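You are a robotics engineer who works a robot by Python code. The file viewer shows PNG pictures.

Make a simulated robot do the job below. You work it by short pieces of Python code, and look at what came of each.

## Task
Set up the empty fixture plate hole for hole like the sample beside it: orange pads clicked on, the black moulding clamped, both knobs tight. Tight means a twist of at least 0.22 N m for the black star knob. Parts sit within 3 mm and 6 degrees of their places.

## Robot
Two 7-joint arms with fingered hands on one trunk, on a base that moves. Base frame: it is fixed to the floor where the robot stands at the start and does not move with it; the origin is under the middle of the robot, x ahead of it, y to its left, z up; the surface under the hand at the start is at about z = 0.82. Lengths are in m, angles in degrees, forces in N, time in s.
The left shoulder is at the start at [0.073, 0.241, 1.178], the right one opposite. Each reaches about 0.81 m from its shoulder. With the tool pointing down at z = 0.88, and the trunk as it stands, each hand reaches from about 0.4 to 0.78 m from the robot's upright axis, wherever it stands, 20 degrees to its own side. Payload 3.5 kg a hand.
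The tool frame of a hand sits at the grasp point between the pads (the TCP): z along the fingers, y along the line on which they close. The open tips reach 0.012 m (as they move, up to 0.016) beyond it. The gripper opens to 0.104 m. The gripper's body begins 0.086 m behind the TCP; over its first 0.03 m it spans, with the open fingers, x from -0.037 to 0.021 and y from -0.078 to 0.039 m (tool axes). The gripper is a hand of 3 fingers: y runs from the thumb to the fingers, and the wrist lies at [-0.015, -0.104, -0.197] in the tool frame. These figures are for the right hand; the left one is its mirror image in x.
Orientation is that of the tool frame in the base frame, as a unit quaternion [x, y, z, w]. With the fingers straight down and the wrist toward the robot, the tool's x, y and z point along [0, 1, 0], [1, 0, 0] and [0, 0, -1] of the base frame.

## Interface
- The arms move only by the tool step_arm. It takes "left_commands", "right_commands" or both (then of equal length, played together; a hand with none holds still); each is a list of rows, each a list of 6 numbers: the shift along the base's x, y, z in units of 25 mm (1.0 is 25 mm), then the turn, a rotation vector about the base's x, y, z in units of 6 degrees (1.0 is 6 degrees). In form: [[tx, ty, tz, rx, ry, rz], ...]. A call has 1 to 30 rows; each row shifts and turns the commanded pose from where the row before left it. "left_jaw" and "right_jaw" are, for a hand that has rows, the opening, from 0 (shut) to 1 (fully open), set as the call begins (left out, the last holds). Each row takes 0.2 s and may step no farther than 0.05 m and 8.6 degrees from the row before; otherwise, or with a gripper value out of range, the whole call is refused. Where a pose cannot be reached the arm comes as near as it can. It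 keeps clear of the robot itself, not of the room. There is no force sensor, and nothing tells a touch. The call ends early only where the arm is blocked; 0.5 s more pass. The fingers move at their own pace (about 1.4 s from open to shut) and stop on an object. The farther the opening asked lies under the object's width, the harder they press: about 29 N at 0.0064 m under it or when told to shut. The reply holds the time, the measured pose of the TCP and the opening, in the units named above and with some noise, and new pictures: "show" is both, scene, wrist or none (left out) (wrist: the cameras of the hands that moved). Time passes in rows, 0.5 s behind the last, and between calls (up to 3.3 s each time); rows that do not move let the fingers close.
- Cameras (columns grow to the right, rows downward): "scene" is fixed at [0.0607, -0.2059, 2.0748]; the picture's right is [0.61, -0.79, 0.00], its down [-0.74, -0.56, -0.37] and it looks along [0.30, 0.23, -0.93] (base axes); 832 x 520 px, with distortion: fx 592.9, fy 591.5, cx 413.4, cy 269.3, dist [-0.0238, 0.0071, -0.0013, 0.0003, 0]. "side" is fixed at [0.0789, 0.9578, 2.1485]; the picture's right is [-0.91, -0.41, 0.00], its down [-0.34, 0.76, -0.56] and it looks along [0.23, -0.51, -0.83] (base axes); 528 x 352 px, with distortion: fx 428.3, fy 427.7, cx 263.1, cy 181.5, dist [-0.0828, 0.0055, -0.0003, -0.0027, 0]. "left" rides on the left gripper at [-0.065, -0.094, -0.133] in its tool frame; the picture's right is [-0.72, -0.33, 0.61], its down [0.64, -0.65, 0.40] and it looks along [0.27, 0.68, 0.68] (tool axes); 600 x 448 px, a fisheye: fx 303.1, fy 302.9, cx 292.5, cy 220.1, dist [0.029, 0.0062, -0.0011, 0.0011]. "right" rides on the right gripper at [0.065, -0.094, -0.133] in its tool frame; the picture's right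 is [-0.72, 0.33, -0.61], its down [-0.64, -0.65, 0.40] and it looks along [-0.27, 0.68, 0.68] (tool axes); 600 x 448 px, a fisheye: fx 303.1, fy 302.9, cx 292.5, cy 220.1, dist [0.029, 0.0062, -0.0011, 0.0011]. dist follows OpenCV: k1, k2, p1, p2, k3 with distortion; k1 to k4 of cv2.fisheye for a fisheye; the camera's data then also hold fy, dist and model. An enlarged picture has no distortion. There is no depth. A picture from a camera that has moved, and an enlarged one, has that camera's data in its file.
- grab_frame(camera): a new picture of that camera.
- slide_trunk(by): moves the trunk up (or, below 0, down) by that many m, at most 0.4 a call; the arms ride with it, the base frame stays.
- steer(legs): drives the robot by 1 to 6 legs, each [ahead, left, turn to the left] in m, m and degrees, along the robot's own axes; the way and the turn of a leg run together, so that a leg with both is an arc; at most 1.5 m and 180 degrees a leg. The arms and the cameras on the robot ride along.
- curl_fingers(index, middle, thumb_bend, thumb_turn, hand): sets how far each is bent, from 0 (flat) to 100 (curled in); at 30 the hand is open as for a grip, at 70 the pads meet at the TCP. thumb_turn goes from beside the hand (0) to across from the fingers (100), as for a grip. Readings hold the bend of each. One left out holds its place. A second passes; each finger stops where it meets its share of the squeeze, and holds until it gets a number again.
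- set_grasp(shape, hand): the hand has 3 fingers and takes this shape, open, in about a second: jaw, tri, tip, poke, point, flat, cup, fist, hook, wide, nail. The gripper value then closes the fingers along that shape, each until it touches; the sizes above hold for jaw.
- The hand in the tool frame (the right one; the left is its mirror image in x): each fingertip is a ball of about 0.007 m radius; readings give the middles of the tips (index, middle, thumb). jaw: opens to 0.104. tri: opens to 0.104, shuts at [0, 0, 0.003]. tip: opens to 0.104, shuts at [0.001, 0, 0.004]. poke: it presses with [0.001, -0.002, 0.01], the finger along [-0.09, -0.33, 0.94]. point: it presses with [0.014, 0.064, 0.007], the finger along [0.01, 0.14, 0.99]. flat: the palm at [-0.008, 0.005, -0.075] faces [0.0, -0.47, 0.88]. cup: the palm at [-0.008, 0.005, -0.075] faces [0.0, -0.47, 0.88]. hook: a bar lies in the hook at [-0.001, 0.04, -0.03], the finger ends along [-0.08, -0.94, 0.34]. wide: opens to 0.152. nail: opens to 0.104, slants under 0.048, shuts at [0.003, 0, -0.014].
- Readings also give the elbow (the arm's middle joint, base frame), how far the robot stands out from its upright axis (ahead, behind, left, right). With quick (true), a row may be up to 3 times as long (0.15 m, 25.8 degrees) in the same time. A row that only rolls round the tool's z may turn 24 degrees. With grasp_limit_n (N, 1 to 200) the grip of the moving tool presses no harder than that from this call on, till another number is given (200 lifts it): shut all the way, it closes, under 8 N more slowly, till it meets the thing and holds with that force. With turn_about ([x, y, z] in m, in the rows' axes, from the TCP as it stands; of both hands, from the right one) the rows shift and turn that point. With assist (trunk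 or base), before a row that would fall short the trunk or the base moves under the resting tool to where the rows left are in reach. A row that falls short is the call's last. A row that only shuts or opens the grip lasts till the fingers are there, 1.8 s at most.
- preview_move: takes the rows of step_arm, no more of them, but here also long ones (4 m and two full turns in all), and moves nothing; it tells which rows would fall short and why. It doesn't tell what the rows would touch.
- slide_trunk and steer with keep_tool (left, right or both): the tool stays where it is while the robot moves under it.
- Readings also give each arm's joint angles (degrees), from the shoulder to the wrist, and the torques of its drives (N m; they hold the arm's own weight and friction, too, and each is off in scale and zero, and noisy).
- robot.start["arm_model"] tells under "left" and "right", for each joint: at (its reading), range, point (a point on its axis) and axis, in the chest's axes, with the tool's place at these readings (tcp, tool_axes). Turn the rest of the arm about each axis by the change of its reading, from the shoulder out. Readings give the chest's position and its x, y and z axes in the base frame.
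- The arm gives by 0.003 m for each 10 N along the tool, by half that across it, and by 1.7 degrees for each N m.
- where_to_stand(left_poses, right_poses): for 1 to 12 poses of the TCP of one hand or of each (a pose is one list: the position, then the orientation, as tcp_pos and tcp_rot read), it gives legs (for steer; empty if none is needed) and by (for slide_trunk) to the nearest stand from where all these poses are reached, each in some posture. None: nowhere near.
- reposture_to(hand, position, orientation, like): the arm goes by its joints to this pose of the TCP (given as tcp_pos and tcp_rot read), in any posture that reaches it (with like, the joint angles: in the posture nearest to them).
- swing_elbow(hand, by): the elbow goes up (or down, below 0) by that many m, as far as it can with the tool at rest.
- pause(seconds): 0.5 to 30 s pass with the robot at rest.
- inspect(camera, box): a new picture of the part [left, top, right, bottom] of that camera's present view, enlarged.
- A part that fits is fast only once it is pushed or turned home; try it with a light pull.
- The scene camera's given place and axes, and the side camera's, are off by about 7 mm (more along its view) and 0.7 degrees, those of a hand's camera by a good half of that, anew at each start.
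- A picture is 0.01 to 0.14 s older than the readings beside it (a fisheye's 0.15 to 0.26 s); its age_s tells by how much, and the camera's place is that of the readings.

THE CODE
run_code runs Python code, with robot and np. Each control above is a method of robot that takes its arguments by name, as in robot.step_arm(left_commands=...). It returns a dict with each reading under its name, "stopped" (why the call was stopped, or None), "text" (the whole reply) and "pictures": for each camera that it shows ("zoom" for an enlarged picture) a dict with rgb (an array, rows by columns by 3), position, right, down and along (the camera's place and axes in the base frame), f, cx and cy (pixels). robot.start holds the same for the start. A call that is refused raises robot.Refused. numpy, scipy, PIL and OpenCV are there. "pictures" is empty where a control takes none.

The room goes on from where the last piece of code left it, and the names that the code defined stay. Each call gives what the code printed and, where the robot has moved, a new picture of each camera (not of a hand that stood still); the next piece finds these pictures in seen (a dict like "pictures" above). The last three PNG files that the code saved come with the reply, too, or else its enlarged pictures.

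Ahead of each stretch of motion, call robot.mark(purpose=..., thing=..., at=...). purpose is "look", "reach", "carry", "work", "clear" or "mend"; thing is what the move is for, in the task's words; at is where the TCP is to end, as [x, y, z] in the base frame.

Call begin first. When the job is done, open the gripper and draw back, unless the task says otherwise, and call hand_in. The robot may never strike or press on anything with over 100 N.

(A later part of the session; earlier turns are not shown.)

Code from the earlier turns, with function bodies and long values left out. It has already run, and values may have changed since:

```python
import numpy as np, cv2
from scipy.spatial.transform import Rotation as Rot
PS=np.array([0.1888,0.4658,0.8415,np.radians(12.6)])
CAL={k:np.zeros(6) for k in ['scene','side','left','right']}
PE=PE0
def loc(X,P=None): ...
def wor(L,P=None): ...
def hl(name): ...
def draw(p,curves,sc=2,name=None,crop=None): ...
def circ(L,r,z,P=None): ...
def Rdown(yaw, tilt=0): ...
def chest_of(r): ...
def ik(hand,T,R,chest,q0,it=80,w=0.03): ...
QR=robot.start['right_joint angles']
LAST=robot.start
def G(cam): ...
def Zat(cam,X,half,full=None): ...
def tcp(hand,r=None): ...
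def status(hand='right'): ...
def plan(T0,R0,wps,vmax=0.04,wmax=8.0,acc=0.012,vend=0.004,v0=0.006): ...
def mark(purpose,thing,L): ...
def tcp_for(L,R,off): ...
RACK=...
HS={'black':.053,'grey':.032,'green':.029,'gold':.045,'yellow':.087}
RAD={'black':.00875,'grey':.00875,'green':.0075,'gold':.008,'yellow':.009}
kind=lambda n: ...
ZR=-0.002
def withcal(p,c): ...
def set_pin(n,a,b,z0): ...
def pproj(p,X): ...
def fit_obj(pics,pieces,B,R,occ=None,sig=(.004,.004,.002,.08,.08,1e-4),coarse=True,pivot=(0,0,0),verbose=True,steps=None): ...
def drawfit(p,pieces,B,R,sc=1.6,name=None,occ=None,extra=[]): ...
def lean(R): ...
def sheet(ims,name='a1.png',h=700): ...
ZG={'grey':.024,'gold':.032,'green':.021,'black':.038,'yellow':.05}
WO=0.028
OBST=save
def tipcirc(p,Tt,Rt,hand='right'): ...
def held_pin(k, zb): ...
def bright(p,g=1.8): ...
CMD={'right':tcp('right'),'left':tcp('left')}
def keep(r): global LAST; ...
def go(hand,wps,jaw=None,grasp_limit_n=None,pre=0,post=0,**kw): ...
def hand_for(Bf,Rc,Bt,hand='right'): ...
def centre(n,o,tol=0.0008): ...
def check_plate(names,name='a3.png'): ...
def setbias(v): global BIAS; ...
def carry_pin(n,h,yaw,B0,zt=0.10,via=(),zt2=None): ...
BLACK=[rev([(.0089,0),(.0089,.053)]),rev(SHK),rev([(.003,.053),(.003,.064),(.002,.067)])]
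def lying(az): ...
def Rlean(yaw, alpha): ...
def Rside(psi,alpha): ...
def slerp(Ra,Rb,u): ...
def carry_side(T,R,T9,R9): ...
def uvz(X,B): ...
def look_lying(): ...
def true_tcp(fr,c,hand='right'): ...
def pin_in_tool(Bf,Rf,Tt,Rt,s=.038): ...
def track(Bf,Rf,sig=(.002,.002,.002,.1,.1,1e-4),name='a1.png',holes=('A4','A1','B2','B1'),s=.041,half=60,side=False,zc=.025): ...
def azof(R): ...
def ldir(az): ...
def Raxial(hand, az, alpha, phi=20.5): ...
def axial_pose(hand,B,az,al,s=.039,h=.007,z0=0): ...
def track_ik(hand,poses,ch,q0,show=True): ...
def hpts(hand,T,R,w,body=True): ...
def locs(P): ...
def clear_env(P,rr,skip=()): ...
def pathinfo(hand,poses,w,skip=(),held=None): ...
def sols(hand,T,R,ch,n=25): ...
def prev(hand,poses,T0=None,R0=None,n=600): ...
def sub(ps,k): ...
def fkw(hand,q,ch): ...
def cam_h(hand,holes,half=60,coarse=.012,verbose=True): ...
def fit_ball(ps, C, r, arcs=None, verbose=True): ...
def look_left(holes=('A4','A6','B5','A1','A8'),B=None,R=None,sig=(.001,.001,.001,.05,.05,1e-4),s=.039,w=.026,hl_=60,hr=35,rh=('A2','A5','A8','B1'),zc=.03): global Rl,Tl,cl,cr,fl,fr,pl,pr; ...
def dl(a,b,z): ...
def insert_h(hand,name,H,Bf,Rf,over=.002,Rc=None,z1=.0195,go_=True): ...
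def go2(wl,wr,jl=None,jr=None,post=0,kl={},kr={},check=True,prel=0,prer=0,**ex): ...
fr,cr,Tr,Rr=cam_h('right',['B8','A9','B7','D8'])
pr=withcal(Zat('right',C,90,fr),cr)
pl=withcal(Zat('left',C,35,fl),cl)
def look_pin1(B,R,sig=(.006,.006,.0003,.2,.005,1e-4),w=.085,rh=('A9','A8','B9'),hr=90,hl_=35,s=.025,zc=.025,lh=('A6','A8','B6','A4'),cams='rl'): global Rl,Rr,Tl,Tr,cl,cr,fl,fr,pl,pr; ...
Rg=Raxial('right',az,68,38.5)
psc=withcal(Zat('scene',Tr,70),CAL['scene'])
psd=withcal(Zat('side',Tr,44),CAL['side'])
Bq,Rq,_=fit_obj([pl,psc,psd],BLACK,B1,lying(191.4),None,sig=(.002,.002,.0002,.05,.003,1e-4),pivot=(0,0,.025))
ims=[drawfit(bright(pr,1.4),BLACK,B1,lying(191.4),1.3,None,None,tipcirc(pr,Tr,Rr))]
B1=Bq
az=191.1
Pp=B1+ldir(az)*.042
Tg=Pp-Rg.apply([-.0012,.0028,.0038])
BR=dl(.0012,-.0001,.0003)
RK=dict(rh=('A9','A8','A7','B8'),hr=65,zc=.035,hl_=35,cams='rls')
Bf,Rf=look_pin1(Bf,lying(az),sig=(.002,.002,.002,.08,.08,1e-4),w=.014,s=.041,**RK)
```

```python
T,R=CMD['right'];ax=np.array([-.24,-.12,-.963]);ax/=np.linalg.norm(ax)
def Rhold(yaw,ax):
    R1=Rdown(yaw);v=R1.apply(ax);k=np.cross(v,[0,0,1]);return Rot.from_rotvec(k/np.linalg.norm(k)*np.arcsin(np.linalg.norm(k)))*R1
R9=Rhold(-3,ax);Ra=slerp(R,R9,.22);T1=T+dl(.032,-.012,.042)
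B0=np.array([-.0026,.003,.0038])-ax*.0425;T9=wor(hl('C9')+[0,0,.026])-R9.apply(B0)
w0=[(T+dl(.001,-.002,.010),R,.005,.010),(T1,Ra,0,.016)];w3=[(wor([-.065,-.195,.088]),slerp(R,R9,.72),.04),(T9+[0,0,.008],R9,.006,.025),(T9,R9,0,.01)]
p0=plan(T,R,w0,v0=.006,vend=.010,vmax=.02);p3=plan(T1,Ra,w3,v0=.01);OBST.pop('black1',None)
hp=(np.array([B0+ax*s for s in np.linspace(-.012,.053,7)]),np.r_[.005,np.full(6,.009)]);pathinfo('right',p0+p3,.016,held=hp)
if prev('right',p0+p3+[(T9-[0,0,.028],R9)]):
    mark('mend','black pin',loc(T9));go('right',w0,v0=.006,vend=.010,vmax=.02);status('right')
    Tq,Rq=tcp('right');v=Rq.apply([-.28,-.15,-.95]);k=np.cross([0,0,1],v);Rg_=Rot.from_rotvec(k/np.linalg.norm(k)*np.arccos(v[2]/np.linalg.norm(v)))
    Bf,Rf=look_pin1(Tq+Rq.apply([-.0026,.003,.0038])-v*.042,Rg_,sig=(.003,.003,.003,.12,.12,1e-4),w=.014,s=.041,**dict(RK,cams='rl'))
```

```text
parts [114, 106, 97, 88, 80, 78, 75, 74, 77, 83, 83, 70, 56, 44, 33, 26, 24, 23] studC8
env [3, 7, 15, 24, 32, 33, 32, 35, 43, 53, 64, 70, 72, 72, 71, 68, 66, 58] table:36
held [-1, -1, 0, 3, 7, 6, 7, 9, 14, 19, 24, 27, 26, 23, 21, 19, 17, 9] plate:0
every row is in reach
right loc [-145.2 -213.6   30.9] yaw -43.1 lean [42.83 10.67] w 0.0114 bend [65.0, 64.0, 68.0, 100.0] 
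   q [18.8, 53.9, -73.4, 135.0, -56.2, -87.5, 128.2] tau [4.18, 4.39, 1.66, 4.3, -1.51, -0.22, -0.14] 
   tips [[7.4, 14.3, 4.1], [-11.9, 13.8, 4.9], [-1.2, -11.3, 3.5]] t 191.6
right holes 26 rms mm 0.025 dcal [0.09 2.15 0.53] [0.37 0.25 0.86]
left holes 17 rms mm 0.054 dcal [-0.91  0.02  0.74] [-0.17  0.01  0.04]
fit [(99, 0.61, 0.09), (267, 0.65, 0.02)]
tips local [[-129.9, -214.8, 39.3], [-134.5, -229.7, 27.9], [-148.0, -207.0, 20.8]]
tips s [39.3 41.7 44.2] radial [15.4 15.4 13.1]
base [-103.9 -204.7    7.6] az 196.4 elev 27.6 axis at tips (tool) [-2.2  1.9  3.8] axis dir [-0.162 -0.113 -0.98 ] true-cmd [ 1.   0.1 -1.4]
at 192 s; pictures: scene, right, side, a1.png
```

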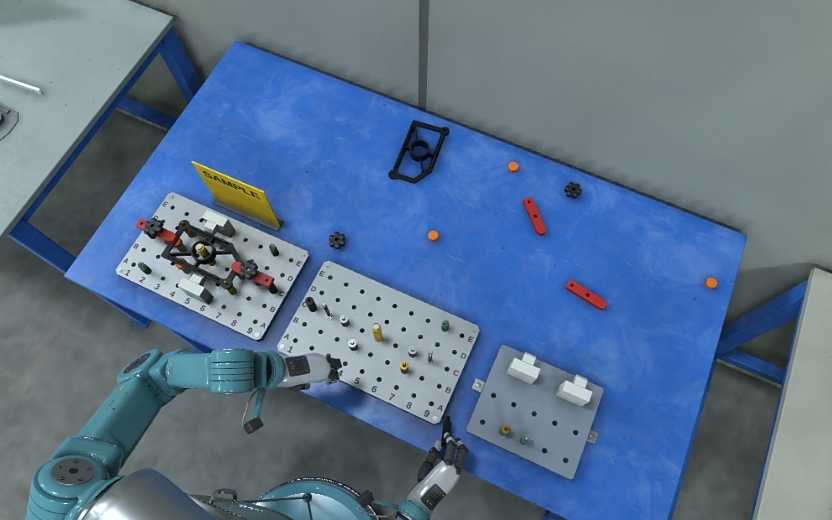

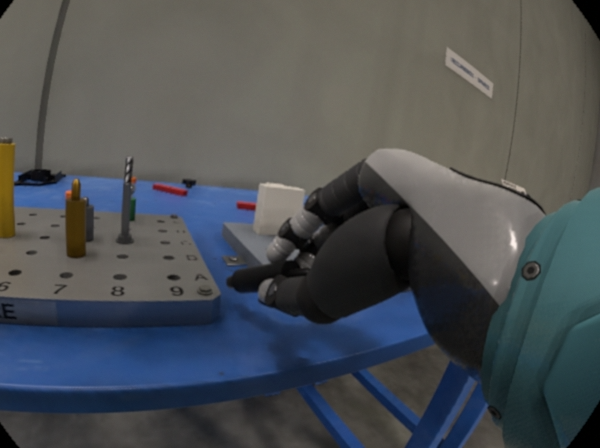

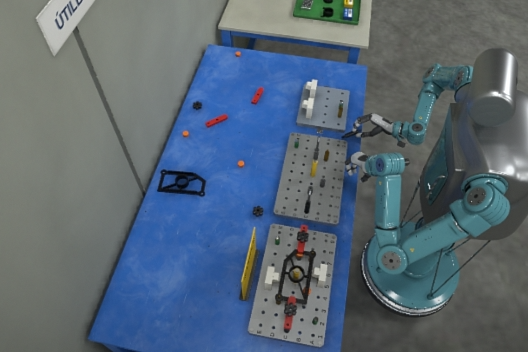

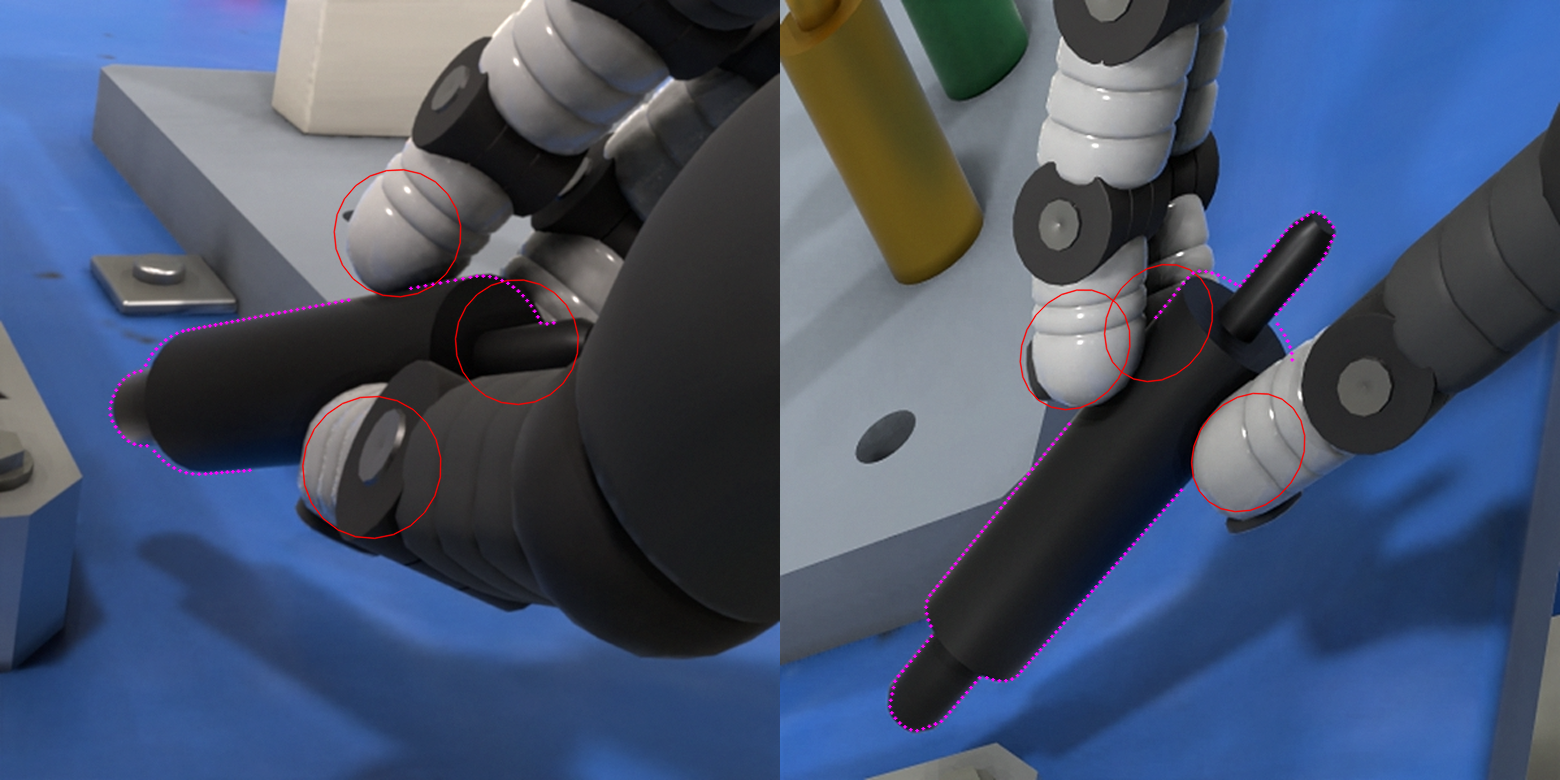

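```python
T,R=CMD['right'];ax=np.array([-.175,-.11,-.978]);ax/=np.linalg.norm(ax);R9=Rhold(-3,ax)
B0=np.array([-.0025,.0026,.0038])-ax*.0425;T9=wor(hl('C9')+[0,0,.026])-R9.apply(B0)-dl(.0008,0,0)
w3=[(wor([-.085,-.205,.085]),slerp(R,R9,.55),.04),(T9+[0,0,.012],R9,.008,.025),(T9,R9,0,.01)]
p3=plan(T,R,w3,v0=.01);hp=(np.array([B0+ax*s for s in np.linspace(-.012,.053,7)]),np.r_[.005,np.full(6,.009)]);pathinfo('right',p3,.016,held=hp)
if prev('right',p3+[(T9-[0,0,.028],R9)]):
    mark('carry','black pin',loc(T9));go('right',w3,v0=.01,post=2);status('right')
    RK=dict(rh=('B8','D8','B6','A9'),hr=60,zc=.02,hl_=28,cams='rl')
    Bf,Rf=look_pin1(wor(hl('C9')+[0,0,.026]),Rot.identity(),sig=(.003,.003,.003,.1,.1,1e-4),w=.014,s=.041,**RK)
    print('base-hole',((loc(Bf)-hl('C9'))*1000).round(1),'lean',lean(Rf).round(1))
```

```text
parts [78, 75, 73, 75, 81, 88, 73, 58, 45, 34, 27, 23, 23] studC8
env [34, 35, 40, 49, 61, 67, 70, 71, 71, 72, 71, 67, 58] plate:36
held [7, 8, 12, 18, 24, 26, 26, 24, 23, 22, 21, 18, 9] plate:0
every row is in reach
right loc [  -3.4 -155.8   71.4] yaw -3.6 lean [-6.77 -9.73] w 0.011 bend [65.0, 64.0, 68.0, 100.0] 
   q [68.4, 28.2, -61.9, 101.5, 33.6, -99.8, 55.3] tau [13.03, -1.03, 3.16, 2.47, -0.74, 0.15, -0.14] 
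   tips [[7.4, 14.3, 4.1], [-11.9, 13.8, 4.9], [-1.2, -11.3, 3.5]] t 194.8
right holes 13 rms mm 0.020 dcal [ 0.83 -0.88  2.16] [-0.04 -0.02 -0.11]
left holes 17 rms mm 0.031 dcal [-1.01  0.43  0.88] [-0.12  0.1  -0.01]
fit [(111, 0.86, -0.01), (174, 0.85, 0.01)]
tips local [[12.1, -151.5, 64.7], [10.7, -170.5, 67.4], [-13.6, -158.2, 69.7]]
tips s [40.6 43.2 45.4] radial [15.  13.5 14.7]
base [   0.6 -161.2   24.2] az 337.6 elev 89.7 axis at tips (tool) [-3.3  3.3  3.8] axis dir [-0.177 -0.108 -0.978] true-cmd [ 0.9 -0.4 -0.4]
base-hole [ 0.6 -1.2 24.2] lean [ 0.3 -0.1]
at 195 s; pictures: scene, right, side, a1.png
```

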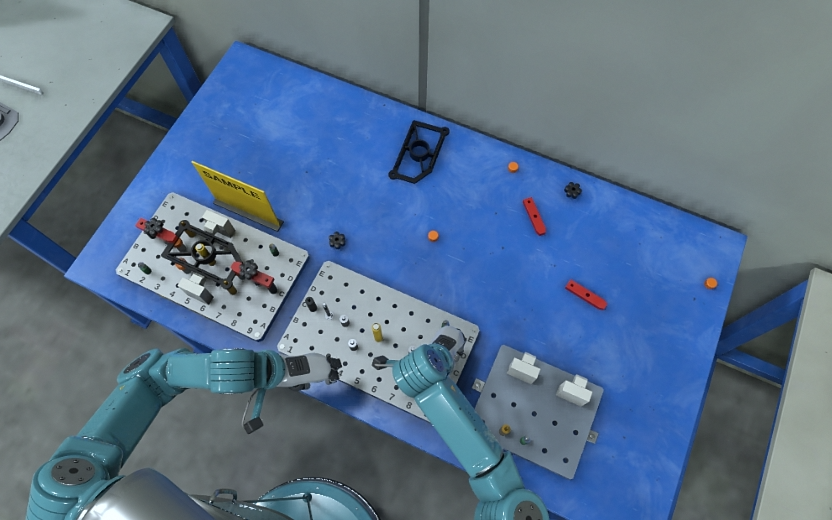

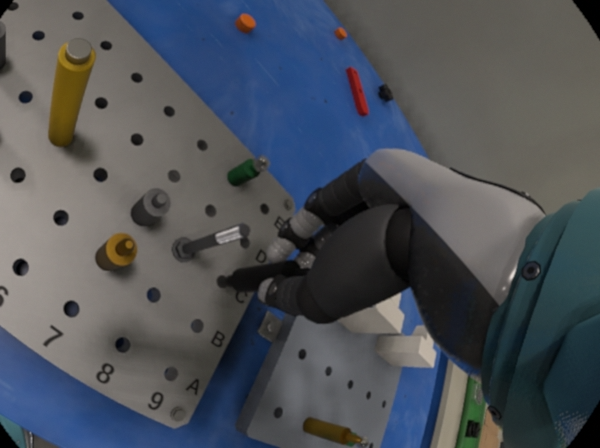

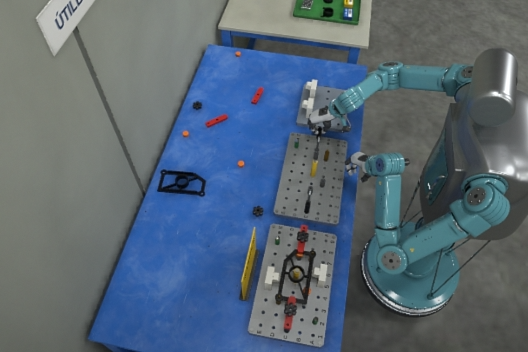

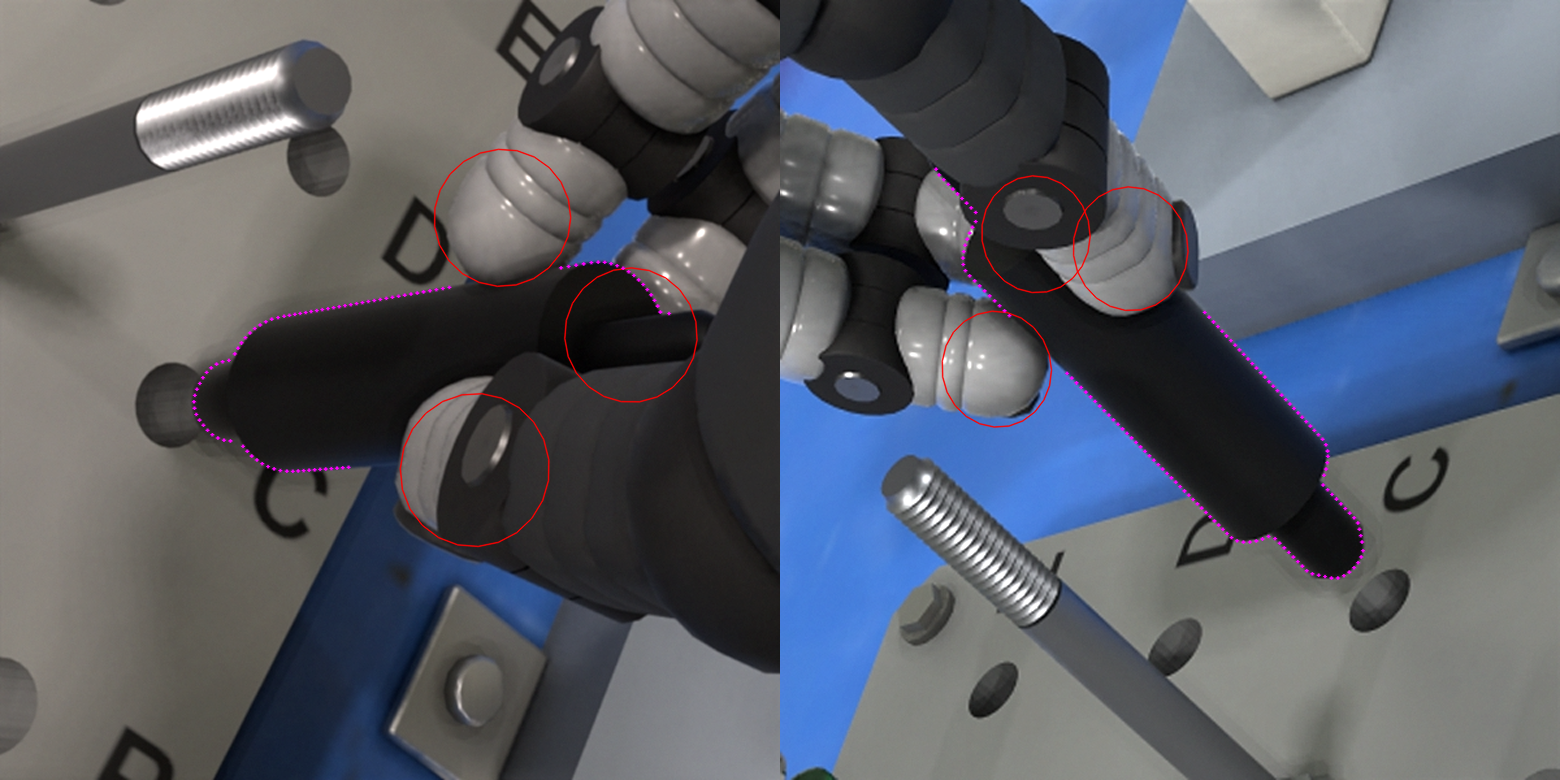

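```python
insert_h('right','black pin',wor(hl('C9')),Bf,Rf)
Bf,Rf=look_pin1(wor(hl('C9')+[0,0,.001]),Rot.identity(),sig=(.002,.002,.004,.05,.05,1e-4),w=.014,s=.02,**RK)
```

```text
parts [22, 22, 22, 22, 22, 22] studC8
env [54, 51, 48, 43, 37, 32] plate:0
every row is in reach
right loc [  -3.1 -155.6   48. ] yaw -3.6 lean [-6.68 -9.67] w 0.011 bend [65.0, 64.0, 68.0, 100.0] 
   q [66.7, 28.6, -64.2, 100.5, 31.9, -96.5, 56.7] tau [12.19, -0.77, 2.88, 1.84, -0.49, 0.01, -0.1] 
   tips [[7.4, 14.3, 4.1], [-12.1, 14.0, 4.1], [-1.2, -11.3, 3.5]] t 196.3
right holes 8 rms mm 0.036 dcal [ 2.3  -0.32  1.46] [ 0.01 -0.13 -0.08]
left holes 16 rms mm 0.024 dcal [-0.91  0.14  1.06] [-0.15  0.06  0.02]
fit [(89, 0.79, -0.05), (128, 0.72, 0.01)]
tips local [[11.5, -150.2, 40.4], [10.4, -169.4, 43.8], [-14.2, -157.0, 45.3]]
tips s [40.8 44.2 45.6] radial [15.  13.7 14.8]
base [   0.1 -160.2   -0.4] az 28.4 elev 89.8 axis at tips (tool) [-3.4  3.4  3.8] axis dir [-0.172 -0.108 -0.979] true-cmd [ 1.2 -0.5  1.4]
at 196 s; pictures: scene, right, side, a1.png
```

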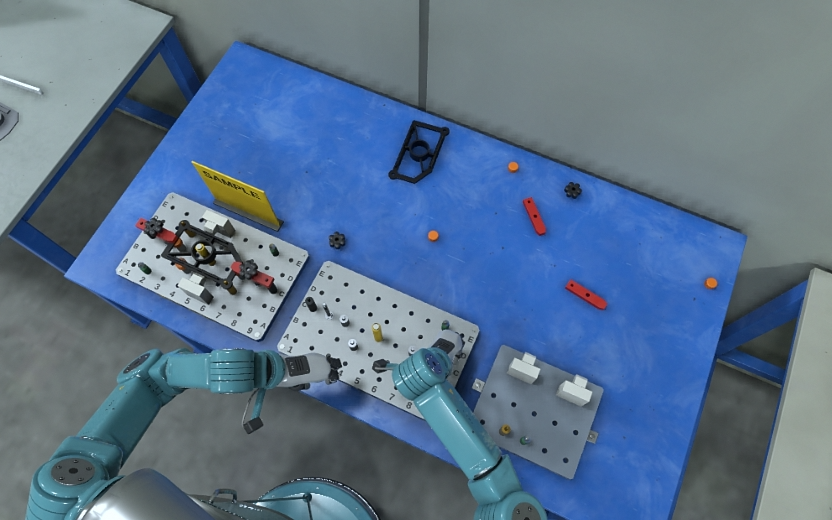

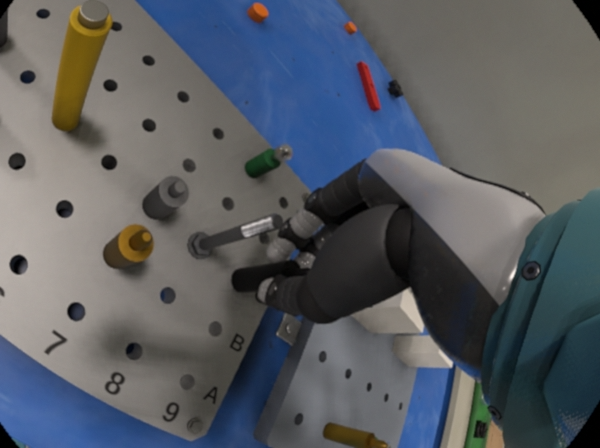

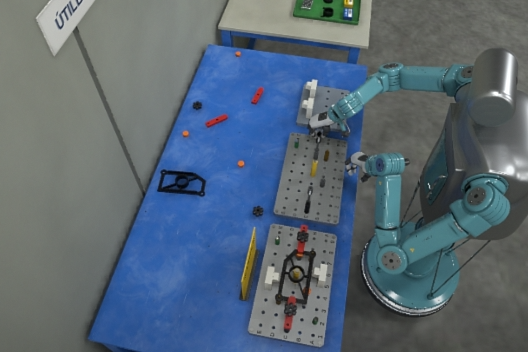

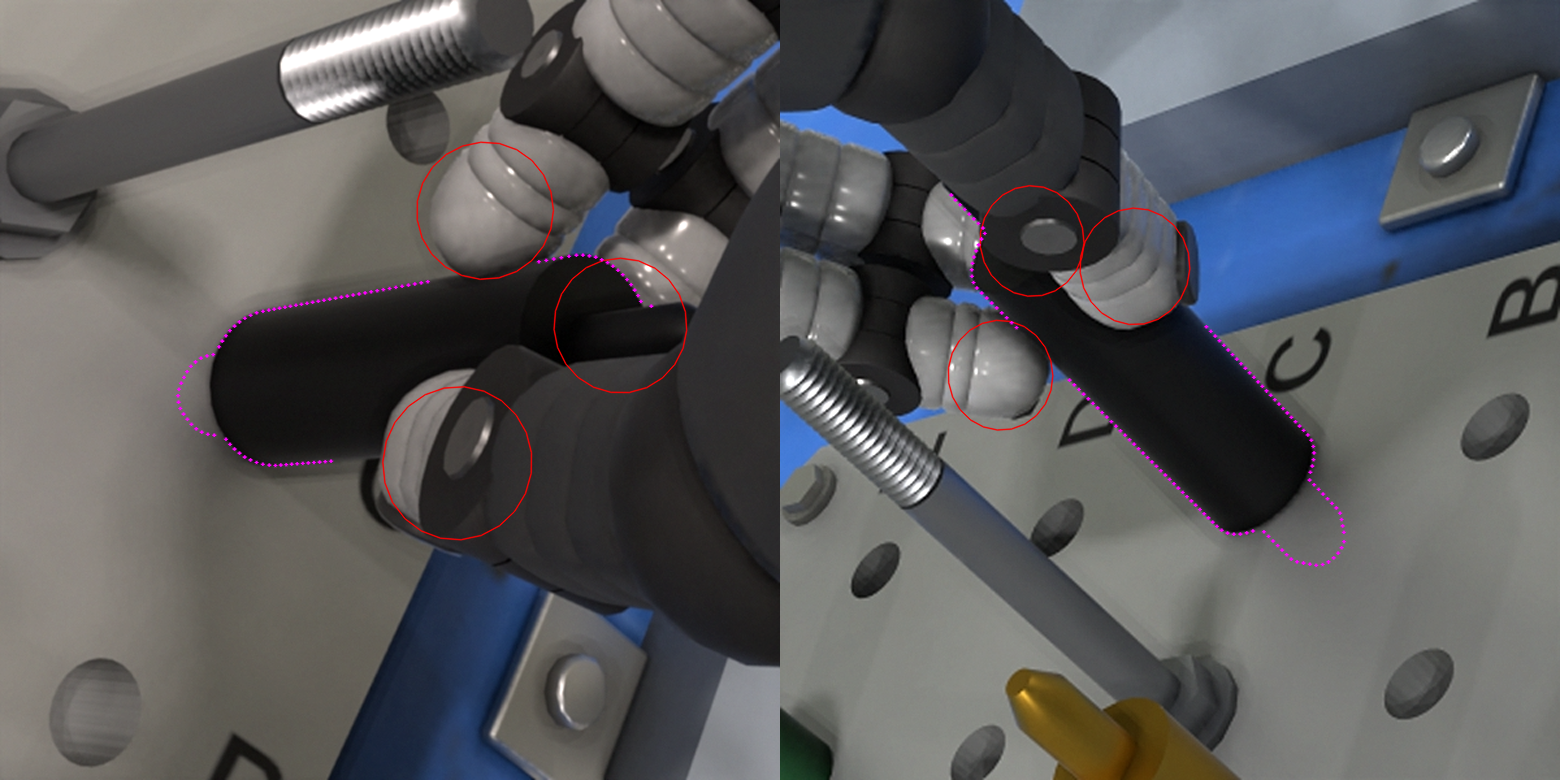

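```python
set_pin('black1',0,-.16,0)
fl,cl,Tl,Rl=cam_h('left',('A6','A8','B6','A4'))
a=withcal(Zat('scene',wor([.06,-.36,.03]),70),CAL['scene']);b=withcal(Zat('side',wor([.06,-.36,.03]),44),CAL['side'])
c=withcal(Zat('scene',wor([0,0,.04],PS),75),CAL['scene']);d=withcal(Zat('side',wor([0,0,.04],PS),50),CAL['side'])
sheet([a['rgb'],b['rgb']],'a1.png',h=620);sheet([c['rgb'],d['rgb']],'a2.png',h=620)
e=withcal(Zat('left',wor([.06,-.36,.03]),45,fl),cl);fr=G('right');f=Zat('right',wor([.06,-.33,.03]),80,fr)
sheet([bright(e,1.2)['rgb'],bright(f,1.3)['rgb']],'a3.png',h=700)
```

```text
left holes 16 rms mm 0.024 dcal [-0.92  0.15  1.06] [-0.15  0.07  0.02]
at 196 s; pictures: a1.png, a2.png, a3.png
```

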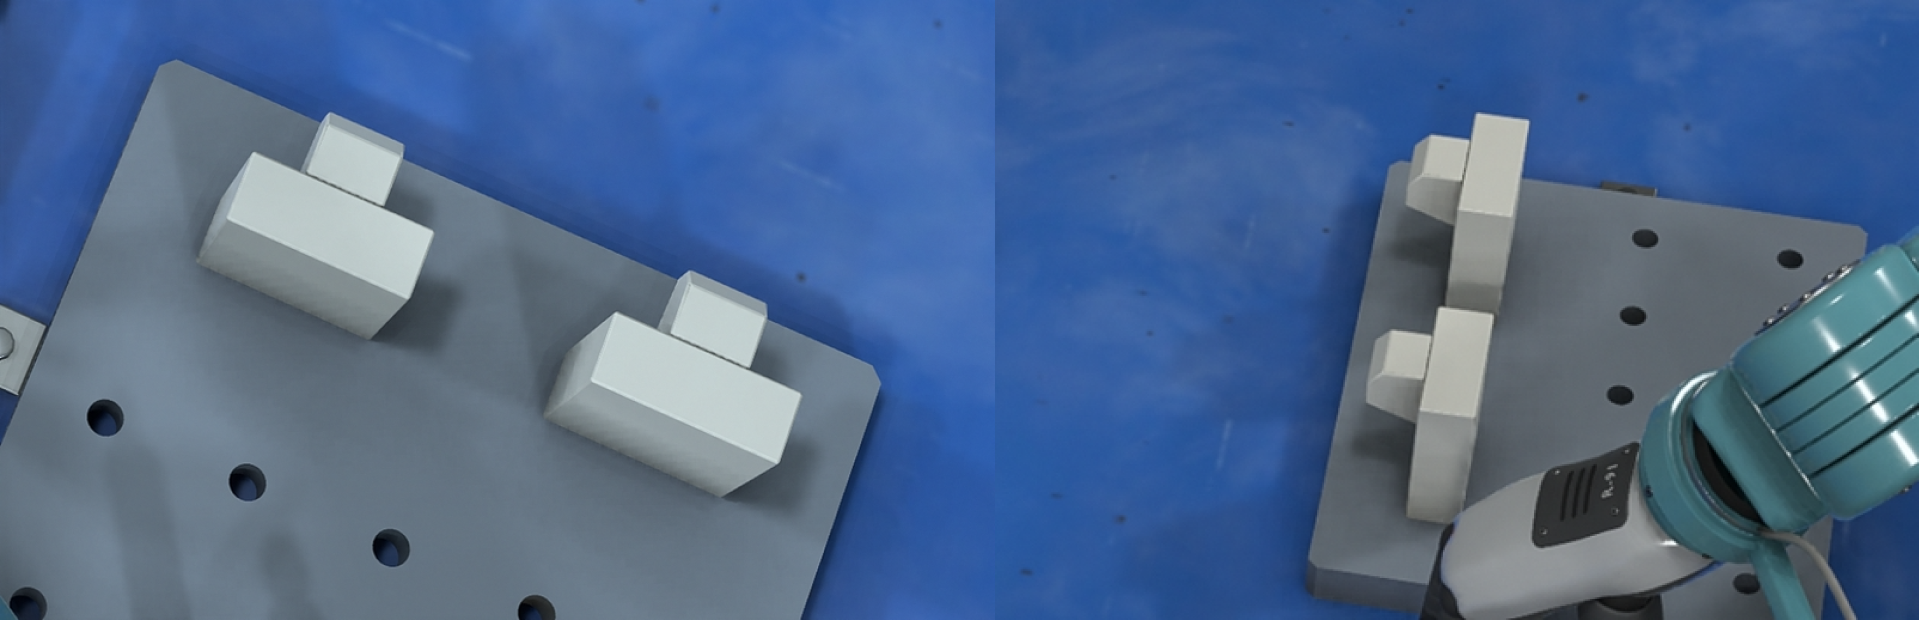

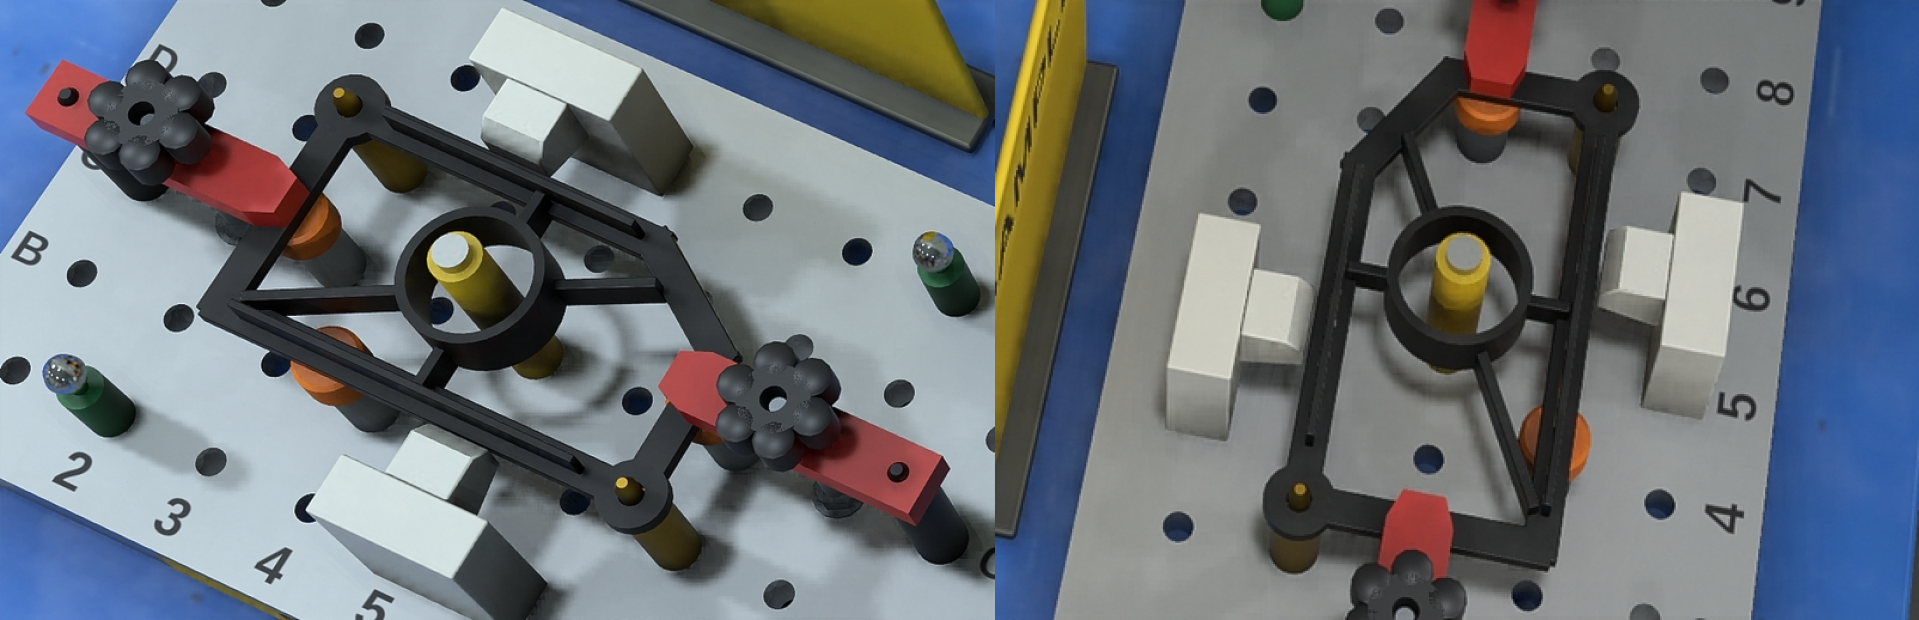

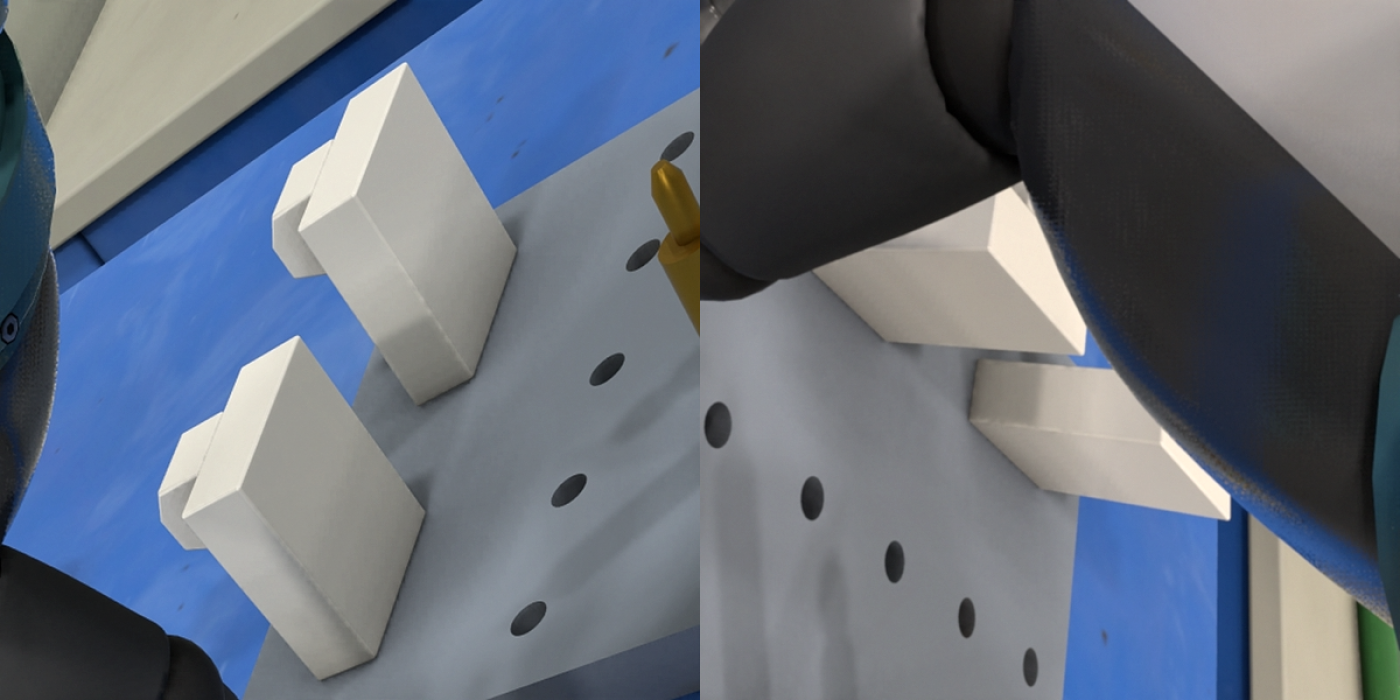

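```python
tests=[(wor([-.07,-.315,.03]),Rdown(35)),(wor([.04,.08,.03]),Rdown(75)),(wor([-.07,-.36,.02]),Rdown(35)),(wor([-.08,.12,.02]),Rdown(35)),
 (wor([.055,-.415,.048]),Rdown(90)),(wor([.055,-.415,.14]),Rdown(90)),(wor([-.08,-.02,.05]),Rdown(90)),(wor([-.08,-.02,.13]),Rdown(90)),(wor([.055,-.305,.048]),Rdown(-90)),(wor([.055,-.305,.14]),Rdown(-90)),(wor([.08,.02,.05]),Rdown(90)),(wor([.08,.02,.15]),Rdown(90)),(wor([-.07,-.315,.12]),Rdown(35))]
c1=chest_of(LAST);bs=loc(np.r_[LAST['robot x, y, heading'][:2],0]);print(bs,LAST['chest position'],LAST['trunk travel left (down, up)'])
for a,b in [(-.48,0),(-.45,0),(-.42,0),(-.48,-.05),(-.45,-.05),(-.45,-.1),(-.48,-.1),(-.45,.04)]:
    ch=(c1[0]+dl(a-bs[0],b-bs[1],0),c1[1]);out=[]
    for T,R in tests:
        best=-1
        for q0 in (QR,[75,60,-70,100,60,-50,-40]):
            q,e,m,pts=ik('right',T,R.as_matrix(),ch,q0,it=60)
            if e<.002:best=max(best,m)
        out.append('%3d'%best)
    print(a,b,' '.join(out))
```

```text
[-0.5471 -0.0028 -0.8402] [-0.2152, -0.0517, 1.183] [-0.276, 0.478]
-0.48 0  19  31  26  27  21  15  32  29  11  10  31  33  15
-0.45 0  14  34  20  26  24  19  25  22  10  10  36  38   9
-0.42 0   8  36  15  25  27  21  19  15   9   9  40  41   3
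-0.48 -0.05  15  22  20  17  26  21  37  34  11  11  22  24  10
-0.45 -0.05   9  25  14  17  29  23  30  27  11  11  28  29   4
-0.45 -0.1   6  15   9   7  34  28  36  34  12  13  19  20   0
-0.48 -0.1  12  11  15   7  31  25  38  38  11  12  11  14   7
-0.45 0.04  19  40  26  27  19  14  22  19  10   9  42  40  14
at 196 s; pictures: none, as the robot has not moved
```

```python
OFF=np.array([-.0015,.0032,0]);setbias([1.2,-.2,0])
def wps_pin(n,yaw,zt=.105,via=(),zt2=None,R0=None):
    T,R=CMD['right'];a,b=RACK[n];Rg=Rdown(yaw);k=kind(n)
    Tg=tcp_for([a,b,ZG[k]],Rg,OFF)-BIAS
    up=T.copy();up[2]=PE[2]+zt;ab=Tg.copy();ab[2]=PE[2]+(zt if zt2 is None else zt2)
    return [(up,R,0.025)]+[(wor(v[:3]),Rdown(v[3]),0.06) for v in via]+[(ab,Rg,0.03),(Tg,Rg,0,0.02)],Tg
def at_pin(n):
    global BIAS
    a,b=RACK[n];k=kind(n);fr,c,Tt,Rt=cam_h('right',('B8','D7','B5','A9'))
    o=Rt.inv().apply(wor([a,b,ZG[k]])-Tt)-OFF;BIAS=Tt-CMD['right'][0]
    print('pin-OFF in tool',(o*1000).round(1),'true-cmd',((loc(Tt)-loc(CMD['right'][0]))*1000).round(1))
    p=withcal(Zat('right',Tt,60,fr),c)
    draw(bright(p,1.4),[circ([a,b,0],RAD[k],ZR),circ([a,b,0],RAD[k],ZR+HS[k])]+tipcirc(p,Tt,Rt),1.1,'a1.png')
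    return o,Rt.inv().apply(wor([a,b,ZR])-Tt)
wr,Tg=wps_pin('gold2',35,zt=.105,zt2=.10);wl=[(wor([-.135,.24,.14]),Rdown(-48),.1),(wor([-.15,.43,.17]),Rdown(-50),0)]
pathinfo('right',plan(*CMD['right'],wr),.028,skip=['black1','gold2']);pathinfo('left',plan(*CMD['left'],wl),.028)
mark('reach','gold pin',loc(Tg));go2(wl,wr,jr=WO/.104,prer=2,post=2,grasp_limit_n=10);status('right');status('left')
o,Bt=at_pin('gold2')
```

```text
parts [24, 24, 39, 64, 70, 70, 63, 39, 26, 23, 22] green2
env [43, 66, 90, 90, 92, 91, 90, 71, 50, 32, 22] rack:36
parts [100, 104, 111, 109, 118, 129, 148, 173, 202, 234, 260, 278, 286] grey1
env [100, 104, 108, 89, 63, 44, 46, 52, 58, 65, 70, 73, 75] sparts:18
right loc [ -73.8 -316.7   30.3] yaw 35.0 lean [0. 0.] w 0.0296 bend [59.0, 59.0, 59.0, 100.0] 
   q [45.3, 72.6, -49.3, 111.7, 73.4, -48.0, -0.7] tau [8.57, 7.65, 3.8, 1.73, 0.2, 0.38, -0.18] 
   tips [[6.3, 21.0, 3.9], [-11.4, 20.8, 3.8], [0.0, -21.7, 3.6]] t 199.7
left loc [-151.7  430.4  171.3] yaw -50.3 lean [-0.22 -0.05] w 0.0265 bend [59.0, 59.0, 60.0, 100.0] 
   q [13.9, 61.7, 26.8, 107.7, 93.4, -98.3, -35.1] tau [5.89, 10.58, 5.31, 1.3, 0.34, 0.41, 0.01] 
   tips [[-6.2, 20.6, 4.2], [11.0, 22.5, 3.5], [-0.3, -21.9, 3.0]] t 199.7
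right holes 33 rms mm 0.036 dcal [0.18 0.32 0.04] [ 0.07 -0.06 -0.02]
pin-OFF in tool [ 0.3  0.3 -1.9] true-cmd [ 1.1 -0.6 -1.9]
at 200 s; pictures: scene, right, left, side, a1.png
```

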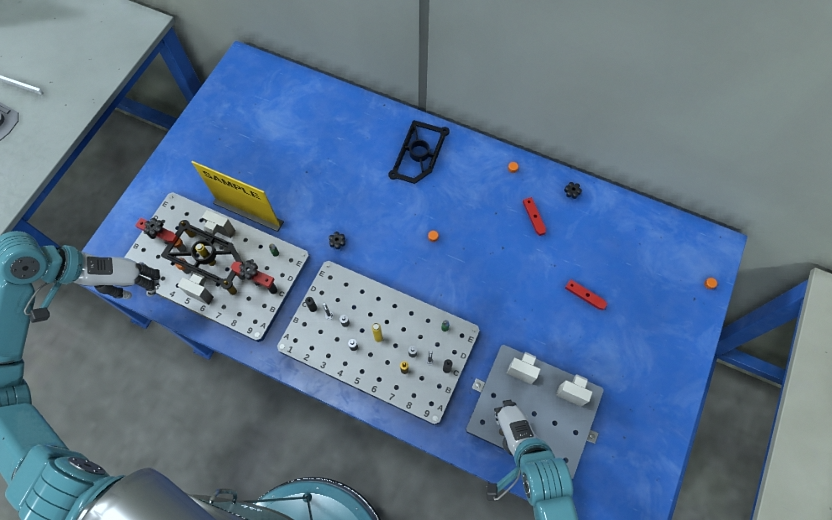

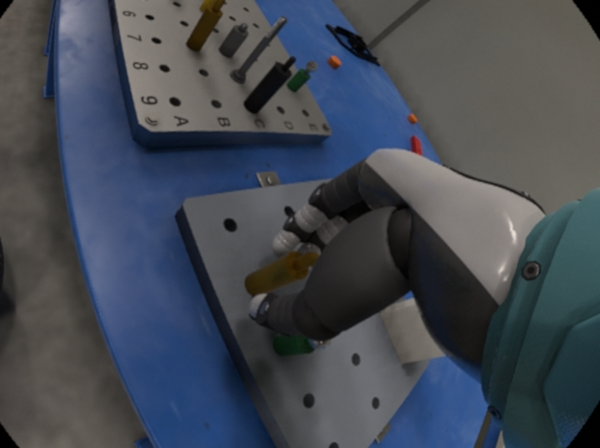

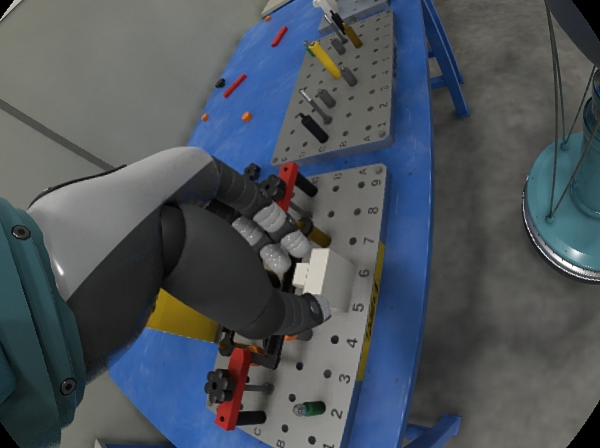

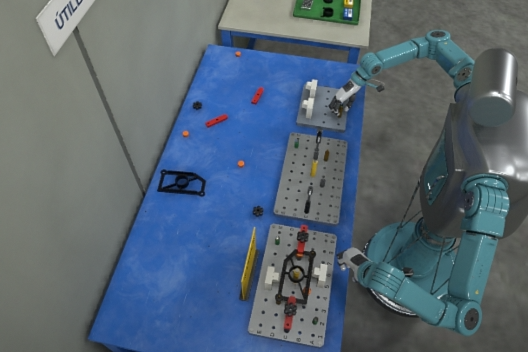

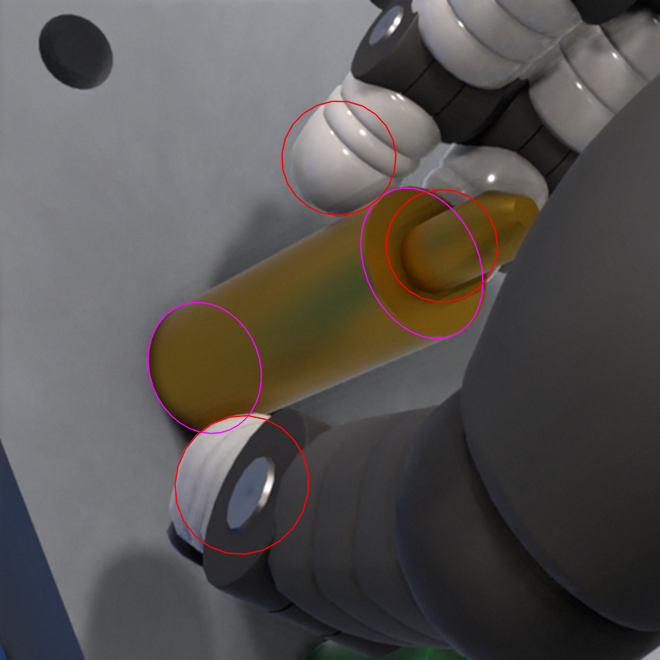

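```python
keep(robot.curl_fingers(index=65,middle=67.5,thumb_bend=74,hand='right'));status('right')
o,Bt=at_pin('gold2');print(Bt*1000)
def wps_carry(n,h,yaw,B0,zt=.10,via=(),zt2=None):
    k=kind(n);T,R=CMD['right'];R2=Rdown(yaw);Tg=wor(hl(h)+[0,0,.024])-R2.apply(B0)-BIAS*[1,1,0]
    z1=B0[2]+.016+zt;z2=B0[2]+.016+(zt if zt2 is None else zt2)
    up=T.copy();up[2]=PE[2]+z1;ab=Tg.copy();ab[2]=max(PE[2]+z2,Tg[2]+.012)
    return [(T+[0,0,.018],R,0,0.012),(up,R,0.03)]+[(wor([v[0],v[1],B0[2]+.016+v[2]]),Rdown(v[3]),0.06) for v in via]+[(ab,R2,0.03),(Tg,R2,0,0.025)],Tg
OBST.pop('gold2',None)
wps,Tg=wps_carry('gold2','D3',70,Bt,zt=.085,via=[(-.01,-.19,.095,45),(.05,-.03,.085,62)],zt2=.06)
ps=plan(*CMD['right'],wps,v0=.004);pathinfo('right',ps,.018,held=held_pin('gold',Bt[2]));prev('right',ps+[(Tg-[0,0,.026],ps[-1][1])])
pathinfo('right',[(Tg-[0,0,.026],ps[-1][1])],.028)
```

```text
right loc [ -74.6 -316.2   30.3] yaw 35.0 lean [0. 0.] w 0.011 bend [61.0, 64.0, 68.0, 100.0] 
   q [45.3, 72.7, -49.3, 111.7, 73.5, -48.0, -0.7] tau [7.74, 7.59, 3.55, 1.71, 0.17, 0.21, -0.19] 
   tips [[6.1, 17.2, 5.2], [-10.8, 14.2, 4.8], [0.5, -8.3, 2.6]] t 201.0
right holes 32 rms mm 0.053 dcal [-0.96 -0.13  1.89] [-0.07 -0.01  0.03]
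pin-OFF in tool [ 0.3  0.3 -1.4] true-cmd [ 1.1 -0.6 -1.4]
[-1.3105  3.5882 32.5842]
parts [23, 24, 33, 57, 90, 97, 83, 66, 53, 48, 49, 57, 46, 35, 44, 32, 28, 25] green2
env [31, 43, 63, 93, 124, 128, 130, 130, 129, 127, 125, 122, 116, 109, 99, 75, 54, 45] rack:36
held [-7, 5, 25, 36, 67, 90, 72, 40, 26, 14, 38, 49, 31, 35, 43, 26, 17, 7] rack:0
every row is in reach
parts [19] grey3
env [19] plate:36
at 201 s; pictures: scene, right, side, a1.png
```

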